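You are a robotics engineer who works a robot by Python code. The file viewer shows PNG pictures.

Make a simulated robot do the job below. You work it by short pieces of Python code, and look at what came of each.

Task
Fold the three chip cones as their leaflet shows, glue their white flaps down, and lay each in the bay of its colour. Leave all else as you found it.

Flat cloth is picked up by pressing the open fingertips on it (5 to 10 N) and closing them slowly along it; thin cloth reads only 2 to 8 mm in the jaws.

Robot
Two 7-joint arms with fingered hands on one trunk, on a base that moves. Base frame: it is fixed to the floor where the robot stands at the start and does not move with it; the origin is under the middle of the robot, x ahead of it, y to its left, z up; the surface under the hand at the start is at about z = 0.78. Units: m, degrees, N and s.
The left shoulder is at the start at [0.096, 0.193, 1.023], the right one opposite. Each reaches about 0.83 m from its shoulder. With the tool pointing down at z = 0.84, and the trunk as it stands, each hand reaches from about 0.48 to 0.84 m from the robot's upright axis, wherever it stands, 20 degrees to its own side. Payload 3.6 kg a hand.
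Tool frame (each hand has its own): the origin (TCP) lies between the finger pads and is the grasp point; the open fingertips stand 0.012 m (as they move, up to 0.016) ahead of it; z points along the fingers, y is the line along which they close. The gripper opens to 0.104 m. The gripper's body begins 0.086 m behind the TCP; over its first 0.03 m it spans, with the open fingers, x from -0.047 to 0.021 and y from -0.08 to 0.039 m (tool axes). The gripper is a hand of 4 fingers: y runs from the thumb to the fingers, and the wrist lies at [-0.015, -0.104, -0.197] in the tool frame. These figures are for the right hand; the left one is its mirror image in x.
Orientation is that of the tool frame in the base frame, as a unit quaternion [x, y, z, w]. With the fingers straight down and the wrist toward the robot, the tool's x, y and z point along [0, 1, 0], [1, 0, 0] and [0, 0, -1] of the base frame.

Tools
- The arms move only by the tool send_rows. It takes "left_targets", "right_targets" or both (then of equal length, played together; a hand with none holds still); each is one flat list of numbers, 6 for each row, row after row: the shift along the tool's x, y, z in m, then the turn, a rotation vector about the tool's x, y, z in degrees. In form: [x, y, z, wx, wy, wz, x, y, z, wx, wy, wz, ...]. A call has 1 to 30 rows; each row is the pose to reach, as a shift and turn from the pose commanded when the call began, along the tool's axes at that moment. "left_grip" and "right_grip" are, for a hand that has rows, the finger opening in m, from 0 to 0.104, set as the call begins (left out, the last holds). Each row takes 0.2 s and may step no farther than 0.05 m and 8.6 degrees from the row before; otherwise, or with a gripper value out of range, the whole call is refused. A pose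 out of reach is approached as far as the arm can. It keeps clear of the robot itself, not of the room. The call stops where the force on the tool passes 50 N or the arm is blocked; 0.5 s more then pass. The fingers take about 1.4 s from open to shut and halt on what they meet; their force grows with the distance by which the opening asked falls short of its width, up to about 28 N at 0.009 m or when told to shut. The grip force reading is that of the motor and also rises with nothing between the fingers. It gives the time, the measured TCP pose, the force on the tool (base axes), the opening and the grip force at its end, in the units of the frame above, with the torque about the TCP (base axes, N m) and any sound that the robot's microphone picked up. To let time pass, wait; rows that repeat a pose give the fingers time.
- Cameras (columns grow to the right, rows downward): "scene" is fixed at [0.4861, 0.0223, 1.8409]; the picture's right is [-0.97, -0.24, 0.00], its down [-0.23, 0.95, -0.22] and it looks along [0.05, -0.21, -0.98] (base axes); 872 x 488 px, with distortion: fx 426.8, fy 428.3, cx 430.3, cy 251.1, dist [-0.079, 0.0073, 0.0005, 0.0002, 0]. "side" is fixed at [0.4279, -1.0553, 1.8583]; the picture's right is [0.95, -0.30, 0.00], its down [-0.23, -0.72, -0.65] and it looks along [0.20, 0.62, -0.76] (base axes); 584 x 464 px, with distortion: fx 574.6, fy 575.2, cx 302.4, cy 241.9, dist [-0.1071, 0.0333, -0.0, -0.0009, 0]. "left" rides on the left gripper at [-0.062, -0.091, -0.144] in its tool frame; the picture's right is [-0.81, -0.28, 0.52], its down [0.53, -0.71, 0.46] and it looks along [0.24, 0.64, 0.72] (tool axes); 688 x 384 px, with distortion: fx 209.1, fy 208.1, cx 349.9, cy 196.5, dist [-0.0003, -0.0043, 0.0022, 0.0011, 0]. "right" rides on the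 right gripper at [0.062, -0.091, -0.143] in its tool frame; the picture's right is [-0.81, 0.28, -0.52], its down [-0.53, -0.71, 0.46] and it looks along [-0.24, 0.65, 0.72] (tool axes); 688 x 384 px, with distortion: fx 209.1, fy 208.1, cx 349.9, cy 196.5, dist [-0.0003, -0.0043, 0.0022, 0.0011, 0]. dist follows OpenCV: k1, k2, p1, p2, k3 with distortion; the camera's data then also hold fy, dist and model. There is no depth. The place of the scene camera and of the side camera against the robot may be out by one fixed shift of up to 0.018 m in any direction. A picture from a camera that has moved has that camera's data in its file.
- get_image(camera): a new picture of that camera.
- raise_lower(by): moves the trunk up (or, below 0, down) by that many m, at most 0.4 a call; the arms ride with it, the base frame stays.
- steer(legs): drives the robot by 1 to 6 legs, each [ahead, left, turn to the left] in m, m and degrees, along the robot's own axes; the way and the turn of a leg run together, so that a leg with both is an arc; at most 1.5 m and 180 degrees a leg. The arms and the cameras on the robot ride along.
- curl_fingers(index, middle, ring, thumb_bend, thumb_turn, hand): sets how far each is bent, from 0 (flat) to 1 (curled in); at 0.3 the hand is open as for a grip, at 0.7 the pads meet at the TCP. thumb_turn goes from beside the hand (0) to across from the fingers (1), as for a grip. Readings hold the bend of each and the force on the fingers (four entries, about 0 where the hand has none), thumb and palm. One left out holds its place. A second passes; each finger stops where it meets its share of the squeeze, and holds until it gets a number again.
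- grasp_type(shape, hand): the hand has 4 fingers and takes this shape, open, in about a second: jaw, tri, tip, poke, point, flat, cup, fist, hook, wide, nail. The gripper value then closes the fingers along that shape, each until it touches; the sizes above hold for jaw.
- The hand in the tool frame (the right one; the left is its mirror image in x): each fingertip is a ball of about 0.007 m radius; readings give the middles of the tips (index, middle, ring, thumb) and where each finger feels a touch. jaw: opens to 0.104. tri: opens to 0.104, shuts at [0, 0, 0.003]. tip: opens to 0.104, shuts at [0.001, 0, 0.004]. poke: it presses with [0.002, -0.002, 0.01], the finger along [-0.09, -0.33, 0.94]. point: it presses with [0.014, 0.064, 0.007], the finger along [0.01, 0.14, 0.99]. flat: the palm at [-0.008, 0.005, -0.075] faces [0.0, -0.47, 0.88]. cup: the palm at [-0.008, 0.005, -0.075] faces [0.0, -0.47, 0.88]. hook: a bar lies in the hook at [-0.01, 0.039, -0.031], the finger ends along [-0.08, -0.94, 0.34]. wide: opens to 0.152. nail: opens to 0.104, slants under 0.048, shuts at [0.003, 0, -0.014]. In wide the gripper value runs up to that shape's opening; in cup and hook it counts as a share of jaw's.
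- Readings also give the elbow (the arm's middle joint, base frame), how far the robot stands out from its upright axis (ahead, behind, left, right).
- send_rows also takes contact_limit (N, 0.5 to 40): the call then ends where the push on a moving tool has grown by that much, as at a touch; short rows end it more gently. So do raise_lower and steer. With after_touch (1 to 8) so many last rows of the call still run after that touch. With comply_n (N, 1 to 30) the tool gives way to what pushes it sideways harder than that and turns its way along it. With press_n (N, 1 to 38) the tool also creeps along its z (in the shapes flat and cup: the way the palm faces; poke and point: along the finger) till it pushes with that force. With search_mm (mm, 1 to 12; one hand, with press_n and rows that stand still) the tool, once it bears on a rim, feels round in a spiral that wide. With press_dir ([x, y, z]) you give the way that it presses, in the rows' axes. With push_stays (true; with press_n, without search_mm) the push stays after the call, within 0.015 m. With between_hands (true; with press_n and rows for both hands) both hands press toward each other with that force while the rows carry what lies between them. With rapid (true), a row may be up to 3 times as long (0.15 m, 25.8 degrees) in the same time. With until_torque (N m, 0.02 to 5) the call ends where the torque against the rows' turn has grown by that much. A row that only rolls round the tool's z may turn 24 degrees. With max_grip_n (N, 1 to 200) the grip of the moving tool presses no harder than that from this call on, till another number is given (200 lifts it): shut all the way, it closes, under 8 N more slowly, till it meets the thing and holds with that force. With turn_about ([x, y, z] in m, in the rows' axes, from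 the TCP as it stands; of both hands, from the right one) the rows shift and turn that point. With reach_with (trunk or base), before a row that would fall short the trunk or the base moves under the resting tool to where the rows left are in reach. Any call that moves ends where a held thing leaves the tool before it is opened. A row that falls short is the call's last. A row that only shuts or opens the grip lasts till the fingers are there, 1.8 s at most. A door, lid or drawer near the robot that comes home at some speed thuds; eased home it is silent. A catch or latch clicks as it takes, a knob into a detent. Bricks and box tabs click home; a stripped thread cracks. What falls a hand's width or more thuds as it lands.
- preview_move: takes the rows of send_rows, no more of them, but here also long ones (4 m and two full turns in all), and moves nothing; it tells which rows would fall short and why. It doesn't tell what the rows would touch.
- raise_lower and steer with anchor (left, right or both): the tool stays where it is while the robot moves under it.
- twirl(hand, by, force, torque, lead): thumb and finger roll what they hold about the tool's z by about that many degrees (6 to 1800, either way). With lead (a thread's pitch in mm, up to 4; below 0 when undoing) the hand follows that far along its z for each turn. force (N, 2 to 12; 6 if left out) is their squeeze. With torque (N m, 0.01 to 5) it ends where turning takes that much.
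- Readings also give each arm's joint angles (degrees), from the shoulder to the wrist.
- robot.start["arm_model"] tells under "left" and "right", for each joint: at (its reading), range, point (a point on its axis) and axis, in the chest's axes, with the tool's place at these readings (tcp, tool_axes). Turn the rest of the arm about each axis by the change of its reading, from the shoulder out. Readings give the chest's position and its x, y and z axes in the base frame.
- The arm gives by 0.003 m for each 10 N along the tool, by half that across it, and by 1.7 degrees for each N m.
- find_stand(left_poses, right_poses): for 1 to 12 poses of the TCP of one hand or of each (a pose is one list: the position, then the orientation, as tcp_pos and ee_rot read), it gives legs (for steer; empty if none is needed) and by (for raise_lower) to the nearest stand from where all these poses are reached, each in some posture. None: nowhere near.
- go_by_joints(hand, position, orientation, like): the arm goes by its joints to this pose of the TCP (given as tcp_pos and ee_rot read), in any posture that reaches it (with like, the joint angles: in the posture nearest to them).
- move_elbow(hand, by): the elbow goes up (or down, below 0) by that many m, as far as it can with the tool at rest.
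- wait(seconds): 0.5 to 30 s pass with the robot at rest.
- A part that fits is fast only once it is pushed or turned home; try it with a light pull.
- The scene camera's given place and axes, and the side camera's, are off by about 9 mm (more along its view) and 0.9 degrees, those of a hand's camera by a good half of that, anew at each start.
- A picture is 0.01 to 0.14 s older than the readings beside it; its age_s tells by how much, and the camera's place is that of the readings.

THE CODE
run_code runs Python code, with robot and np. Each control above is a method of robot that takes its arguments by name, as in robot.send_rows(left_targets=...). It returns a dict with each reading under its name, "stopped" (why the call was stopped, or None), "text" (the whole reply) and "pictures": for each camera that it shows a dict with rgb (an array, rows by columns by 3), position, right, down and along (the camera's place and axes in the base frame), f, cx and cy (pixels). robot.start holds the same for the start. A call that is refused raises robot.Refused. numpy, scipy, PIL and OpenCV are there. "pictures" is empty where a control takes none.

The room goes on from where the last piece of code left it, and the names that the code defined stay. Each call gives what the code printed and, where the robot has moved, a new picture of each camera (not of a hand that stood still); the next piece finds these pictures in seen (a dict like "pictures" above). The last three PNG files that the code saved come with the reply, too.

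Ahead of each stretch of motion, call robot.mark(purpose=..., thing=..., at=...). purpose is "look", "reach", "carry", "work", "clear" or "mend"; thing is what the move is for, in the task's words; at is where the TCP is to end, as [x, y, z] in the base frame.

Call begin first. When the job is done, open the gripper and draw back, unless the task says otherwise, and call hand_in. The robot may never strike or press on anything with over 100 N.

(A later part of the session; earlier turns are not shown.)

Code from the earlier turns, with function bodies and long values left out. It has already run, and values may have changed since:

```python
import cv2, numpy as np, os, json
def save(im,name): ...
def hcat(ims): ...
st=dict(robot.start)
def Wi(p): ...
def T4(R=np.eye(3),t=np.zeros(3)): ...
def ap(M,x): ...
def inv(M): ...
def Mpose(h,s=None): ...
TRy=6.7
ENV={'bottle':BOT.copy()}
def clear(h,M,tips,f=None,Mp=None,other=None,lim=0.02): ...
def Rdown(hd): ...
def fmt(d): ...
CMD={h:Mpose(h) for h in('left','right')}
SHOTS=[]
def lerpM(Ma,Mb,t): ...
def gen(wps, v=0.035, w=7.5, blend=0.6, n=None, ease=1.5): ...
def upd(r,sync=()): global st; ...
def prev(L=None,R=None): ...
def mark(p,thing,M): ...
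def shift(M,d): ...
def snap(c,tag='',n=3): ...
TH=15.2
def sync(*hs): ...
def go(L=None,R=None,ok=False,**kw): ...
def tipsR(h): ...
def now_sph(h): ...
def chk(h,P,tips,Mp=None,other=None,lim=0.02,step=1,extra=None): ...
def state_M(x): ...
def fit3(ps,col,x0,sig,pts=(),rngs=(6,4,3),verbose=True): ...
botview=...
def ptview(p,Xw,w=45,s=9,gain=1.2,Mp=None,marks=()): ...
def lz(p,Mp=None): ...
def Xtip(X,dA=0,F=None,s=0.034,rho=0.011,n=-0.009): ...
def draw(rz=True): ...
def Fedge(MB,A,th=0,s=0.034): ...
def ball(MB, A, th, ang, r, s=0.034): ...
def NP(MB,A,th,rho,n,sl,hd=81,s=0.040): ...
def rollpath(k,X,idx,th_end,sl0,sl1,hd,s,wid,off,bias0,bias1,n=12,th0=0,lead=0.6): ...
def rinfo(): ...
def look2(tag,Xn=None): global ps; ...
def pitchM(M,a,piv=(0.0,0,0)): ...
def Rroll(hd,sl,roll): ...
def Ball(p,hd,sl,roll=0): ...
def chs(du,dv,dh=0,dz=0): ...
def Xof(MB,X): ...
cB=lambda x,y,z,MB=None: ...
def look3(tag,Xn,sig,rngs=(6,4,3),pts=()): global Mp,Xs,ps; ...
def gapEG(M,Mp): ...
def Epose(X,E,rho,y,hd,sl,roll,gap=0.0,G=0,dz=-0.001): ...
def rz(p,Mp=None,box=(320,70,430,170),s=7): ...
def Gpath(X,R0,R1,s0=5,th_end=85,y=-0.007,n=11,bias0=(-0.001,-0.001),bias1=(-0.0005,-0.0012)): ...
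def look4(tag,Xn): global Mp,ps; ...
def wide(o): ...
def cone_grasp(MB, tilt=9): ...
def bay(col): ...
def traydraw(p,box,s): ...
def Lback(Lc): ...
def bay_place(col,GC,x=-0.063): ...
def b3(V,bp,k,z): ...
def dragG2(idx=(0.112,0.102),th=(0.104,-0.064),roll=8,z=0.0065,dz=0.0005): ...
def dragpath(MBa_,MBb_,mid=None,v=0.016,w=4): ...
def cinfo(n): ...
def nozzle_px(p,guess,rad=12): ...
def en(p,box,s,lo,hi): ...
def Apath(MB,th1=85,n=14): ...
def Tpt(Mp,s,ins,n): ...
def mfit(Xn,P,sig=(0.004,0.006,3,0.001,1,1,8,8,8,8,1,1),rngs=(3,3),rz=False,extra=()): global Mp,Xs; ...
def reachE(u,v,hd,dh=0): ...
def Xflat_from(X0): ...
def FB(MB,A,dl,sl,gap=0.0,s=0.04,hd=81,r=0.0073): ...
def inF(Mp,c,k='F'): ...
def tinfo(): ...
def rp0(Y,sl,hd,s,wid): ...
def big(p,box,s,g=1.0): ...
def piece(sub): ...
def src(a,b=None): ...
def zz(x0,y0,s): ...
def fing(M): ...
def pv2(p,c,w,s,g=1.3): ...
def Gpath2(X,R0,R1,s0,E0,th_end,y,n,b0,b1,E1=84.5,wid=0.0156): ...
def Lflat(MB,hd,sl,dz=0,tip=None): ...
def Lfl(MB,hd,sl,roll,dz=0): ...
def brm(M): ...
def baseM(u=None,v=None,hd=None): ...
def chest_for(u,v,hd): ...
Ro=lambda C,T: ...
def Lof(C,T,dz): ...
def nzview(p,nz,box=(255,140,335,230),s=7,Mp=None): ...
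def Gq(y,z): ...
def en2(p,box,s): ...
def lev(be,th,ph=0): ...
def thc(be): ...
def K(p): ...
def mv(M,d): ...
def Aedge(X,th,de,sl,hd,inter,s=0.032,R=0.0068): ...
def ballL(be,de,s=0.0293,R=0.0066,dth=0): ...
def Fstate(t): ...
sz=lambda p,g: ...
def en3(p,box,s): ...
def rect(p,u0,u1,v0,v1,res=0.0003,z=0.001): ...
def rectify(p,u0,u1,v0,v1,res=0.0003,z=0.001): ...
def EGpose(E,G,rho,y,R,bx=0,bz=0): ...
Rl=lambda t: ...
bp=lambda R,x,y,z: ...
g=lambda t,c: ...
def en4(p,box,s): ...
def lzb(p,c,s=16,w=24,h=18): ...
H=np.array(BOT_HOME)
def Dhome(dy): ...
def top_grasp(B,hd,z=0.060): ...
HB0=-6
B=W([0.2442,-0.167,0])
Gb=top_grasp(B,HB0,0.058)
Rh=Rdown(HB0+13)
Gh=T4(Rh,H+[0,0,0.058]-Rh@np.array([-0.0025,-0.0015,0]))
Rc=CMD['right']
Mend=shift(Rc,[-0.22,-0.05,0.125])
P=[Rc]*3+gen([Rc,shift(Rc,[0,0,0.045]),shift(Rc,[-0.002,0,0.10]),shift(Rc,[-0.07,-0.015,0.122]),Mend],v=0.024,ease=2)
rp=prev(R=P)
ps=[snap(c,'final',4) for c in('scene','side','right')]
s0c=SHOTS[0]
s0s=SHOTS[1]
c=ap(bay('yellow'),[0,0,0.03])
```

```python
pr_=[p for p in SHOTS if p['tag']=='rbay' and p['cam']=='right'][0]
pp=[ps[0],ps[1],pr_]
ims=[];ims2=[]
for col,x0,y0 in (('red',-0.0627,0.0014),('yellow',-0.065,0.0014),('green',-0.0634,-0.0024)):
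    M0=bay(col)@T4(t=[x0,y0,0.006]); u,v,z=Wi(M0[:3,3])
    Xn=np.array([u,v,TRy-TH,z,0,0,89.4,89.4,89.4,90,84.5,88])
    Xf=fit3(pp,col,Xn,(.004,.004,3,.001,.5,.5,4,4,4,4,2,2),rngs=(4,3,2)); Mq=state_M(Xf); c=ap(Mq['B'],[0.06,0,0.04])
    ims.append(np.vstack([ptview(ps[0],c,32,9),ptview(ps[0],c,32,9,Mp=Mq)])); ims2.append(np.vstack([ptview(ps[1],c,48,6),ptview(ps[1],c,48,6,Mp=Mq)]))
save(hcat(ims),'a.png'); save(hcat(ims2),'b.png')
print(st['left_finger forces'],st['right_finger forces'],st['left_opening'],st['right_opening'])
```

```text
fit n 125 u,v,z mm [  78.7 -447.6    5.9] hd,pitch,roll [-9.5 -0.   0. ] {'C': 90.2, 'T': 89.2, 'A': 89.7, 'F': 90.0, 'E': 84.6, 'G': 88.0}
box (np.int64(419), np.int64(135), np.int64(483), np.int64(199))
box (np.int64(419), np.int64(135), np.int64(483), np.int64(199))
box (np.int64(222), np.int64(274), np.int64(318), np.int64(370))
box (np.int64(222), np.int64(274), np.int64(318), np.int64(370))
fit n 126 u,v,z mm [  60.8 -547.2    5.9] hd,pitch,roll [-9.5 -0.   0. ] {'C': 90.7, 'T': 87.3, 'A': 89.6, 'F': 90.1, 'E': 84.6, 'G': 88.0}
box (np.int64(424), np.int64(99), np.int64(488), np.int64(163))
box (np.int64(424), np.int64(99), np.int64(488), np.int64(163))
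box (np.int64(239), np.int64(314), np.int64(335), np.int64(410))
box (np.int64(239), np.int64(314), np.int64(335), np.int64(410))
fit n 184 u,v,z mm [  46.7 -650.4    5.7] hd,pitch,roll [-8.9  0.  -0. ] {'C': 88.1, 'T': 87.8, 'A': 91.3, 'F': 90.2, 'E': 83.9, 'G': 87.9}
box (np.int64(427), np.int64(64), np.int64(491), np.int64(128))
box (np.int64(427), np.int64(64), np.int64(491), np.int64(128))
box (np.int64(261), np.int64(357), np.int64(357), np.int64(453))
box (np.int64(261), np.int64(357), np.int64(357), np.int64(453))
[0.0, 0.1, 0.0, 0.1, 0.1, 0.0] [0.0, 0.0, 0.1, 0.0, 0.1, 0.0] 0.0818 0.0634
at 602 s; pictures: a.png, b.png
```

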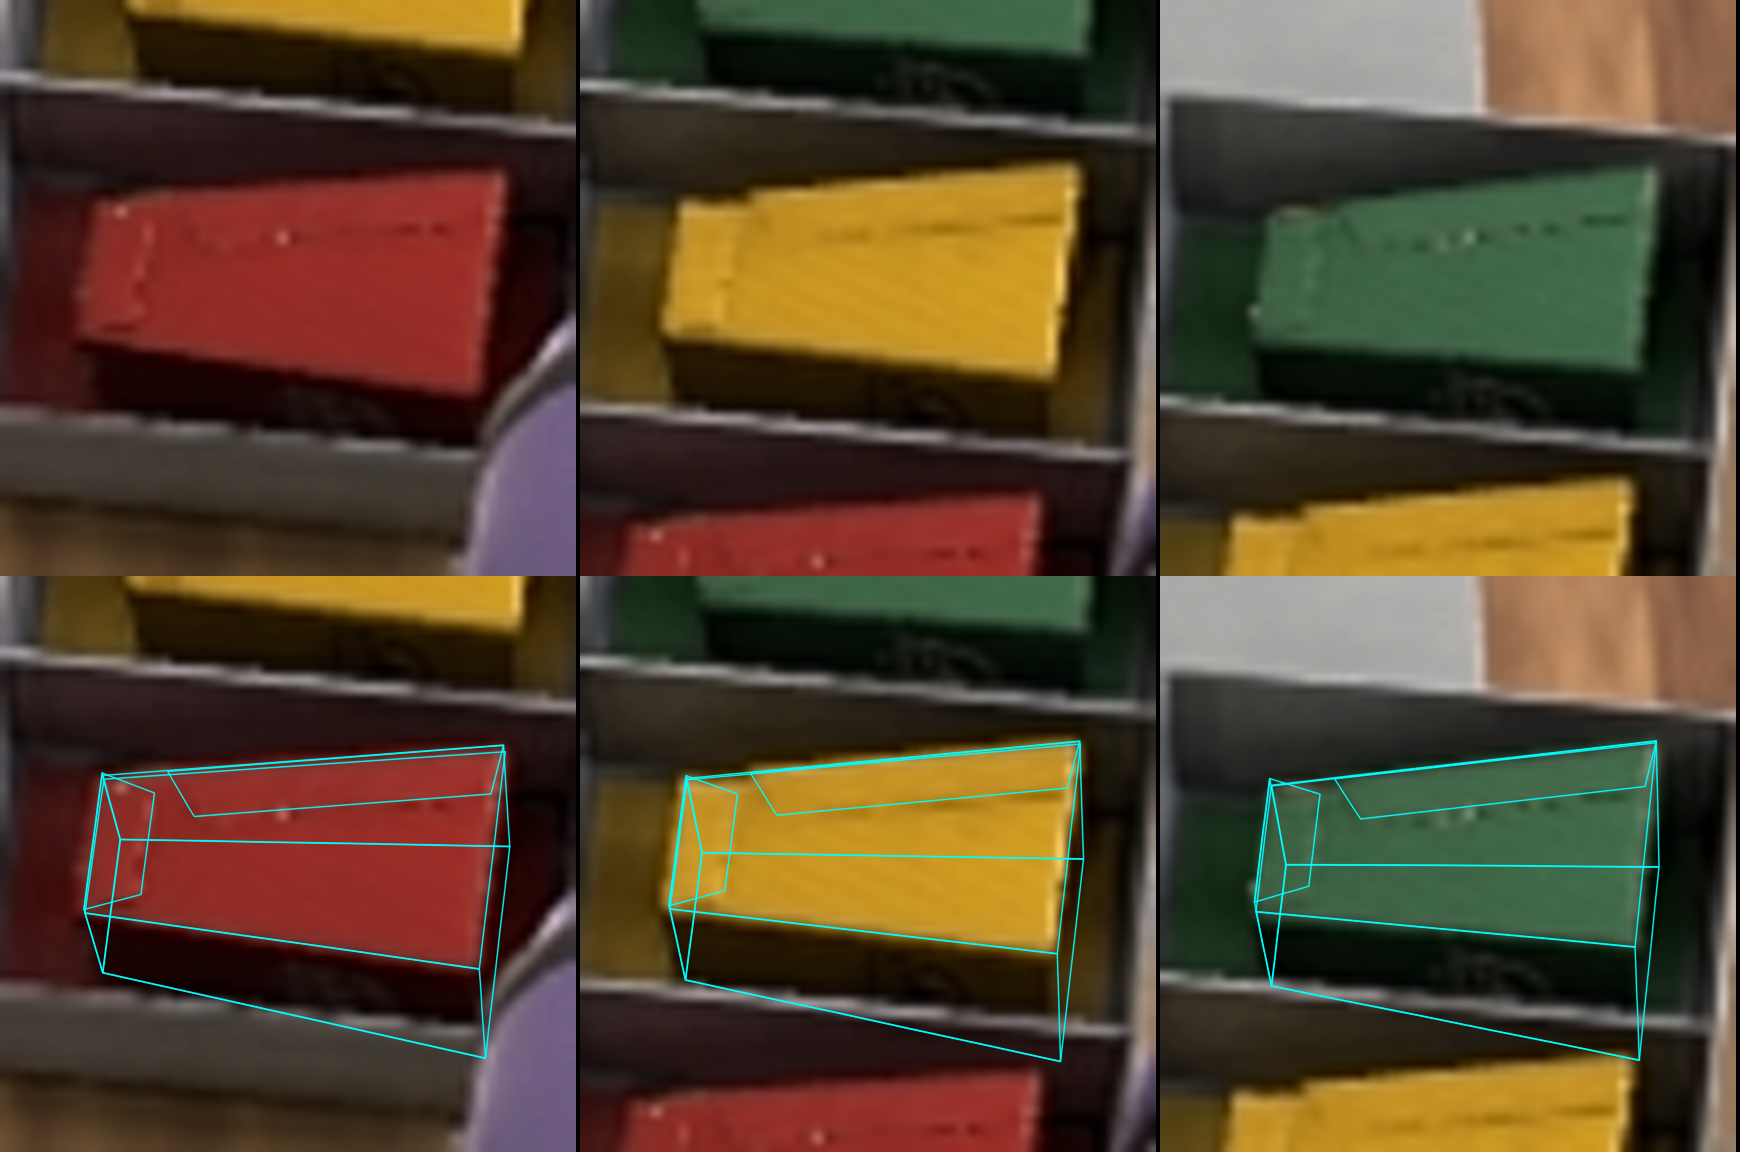

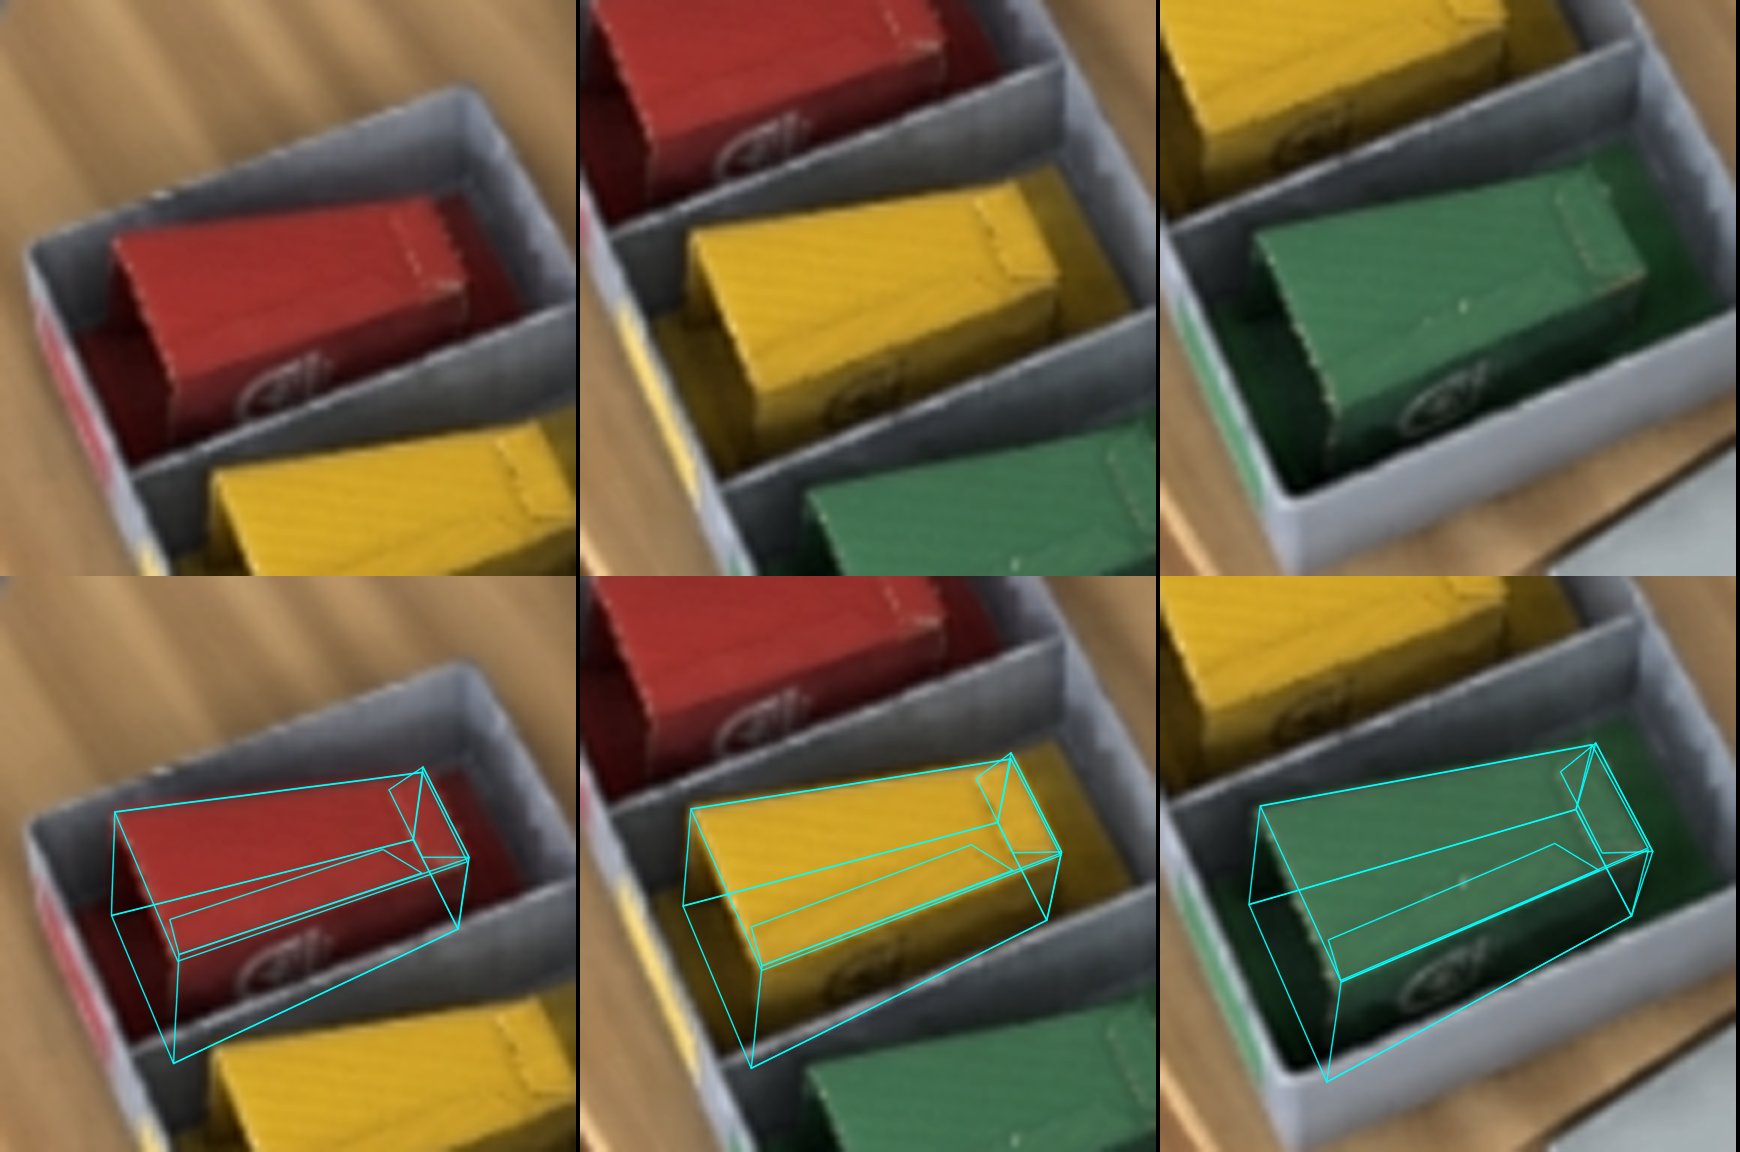

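Request:
hand_in()

```text
Handed in.
```

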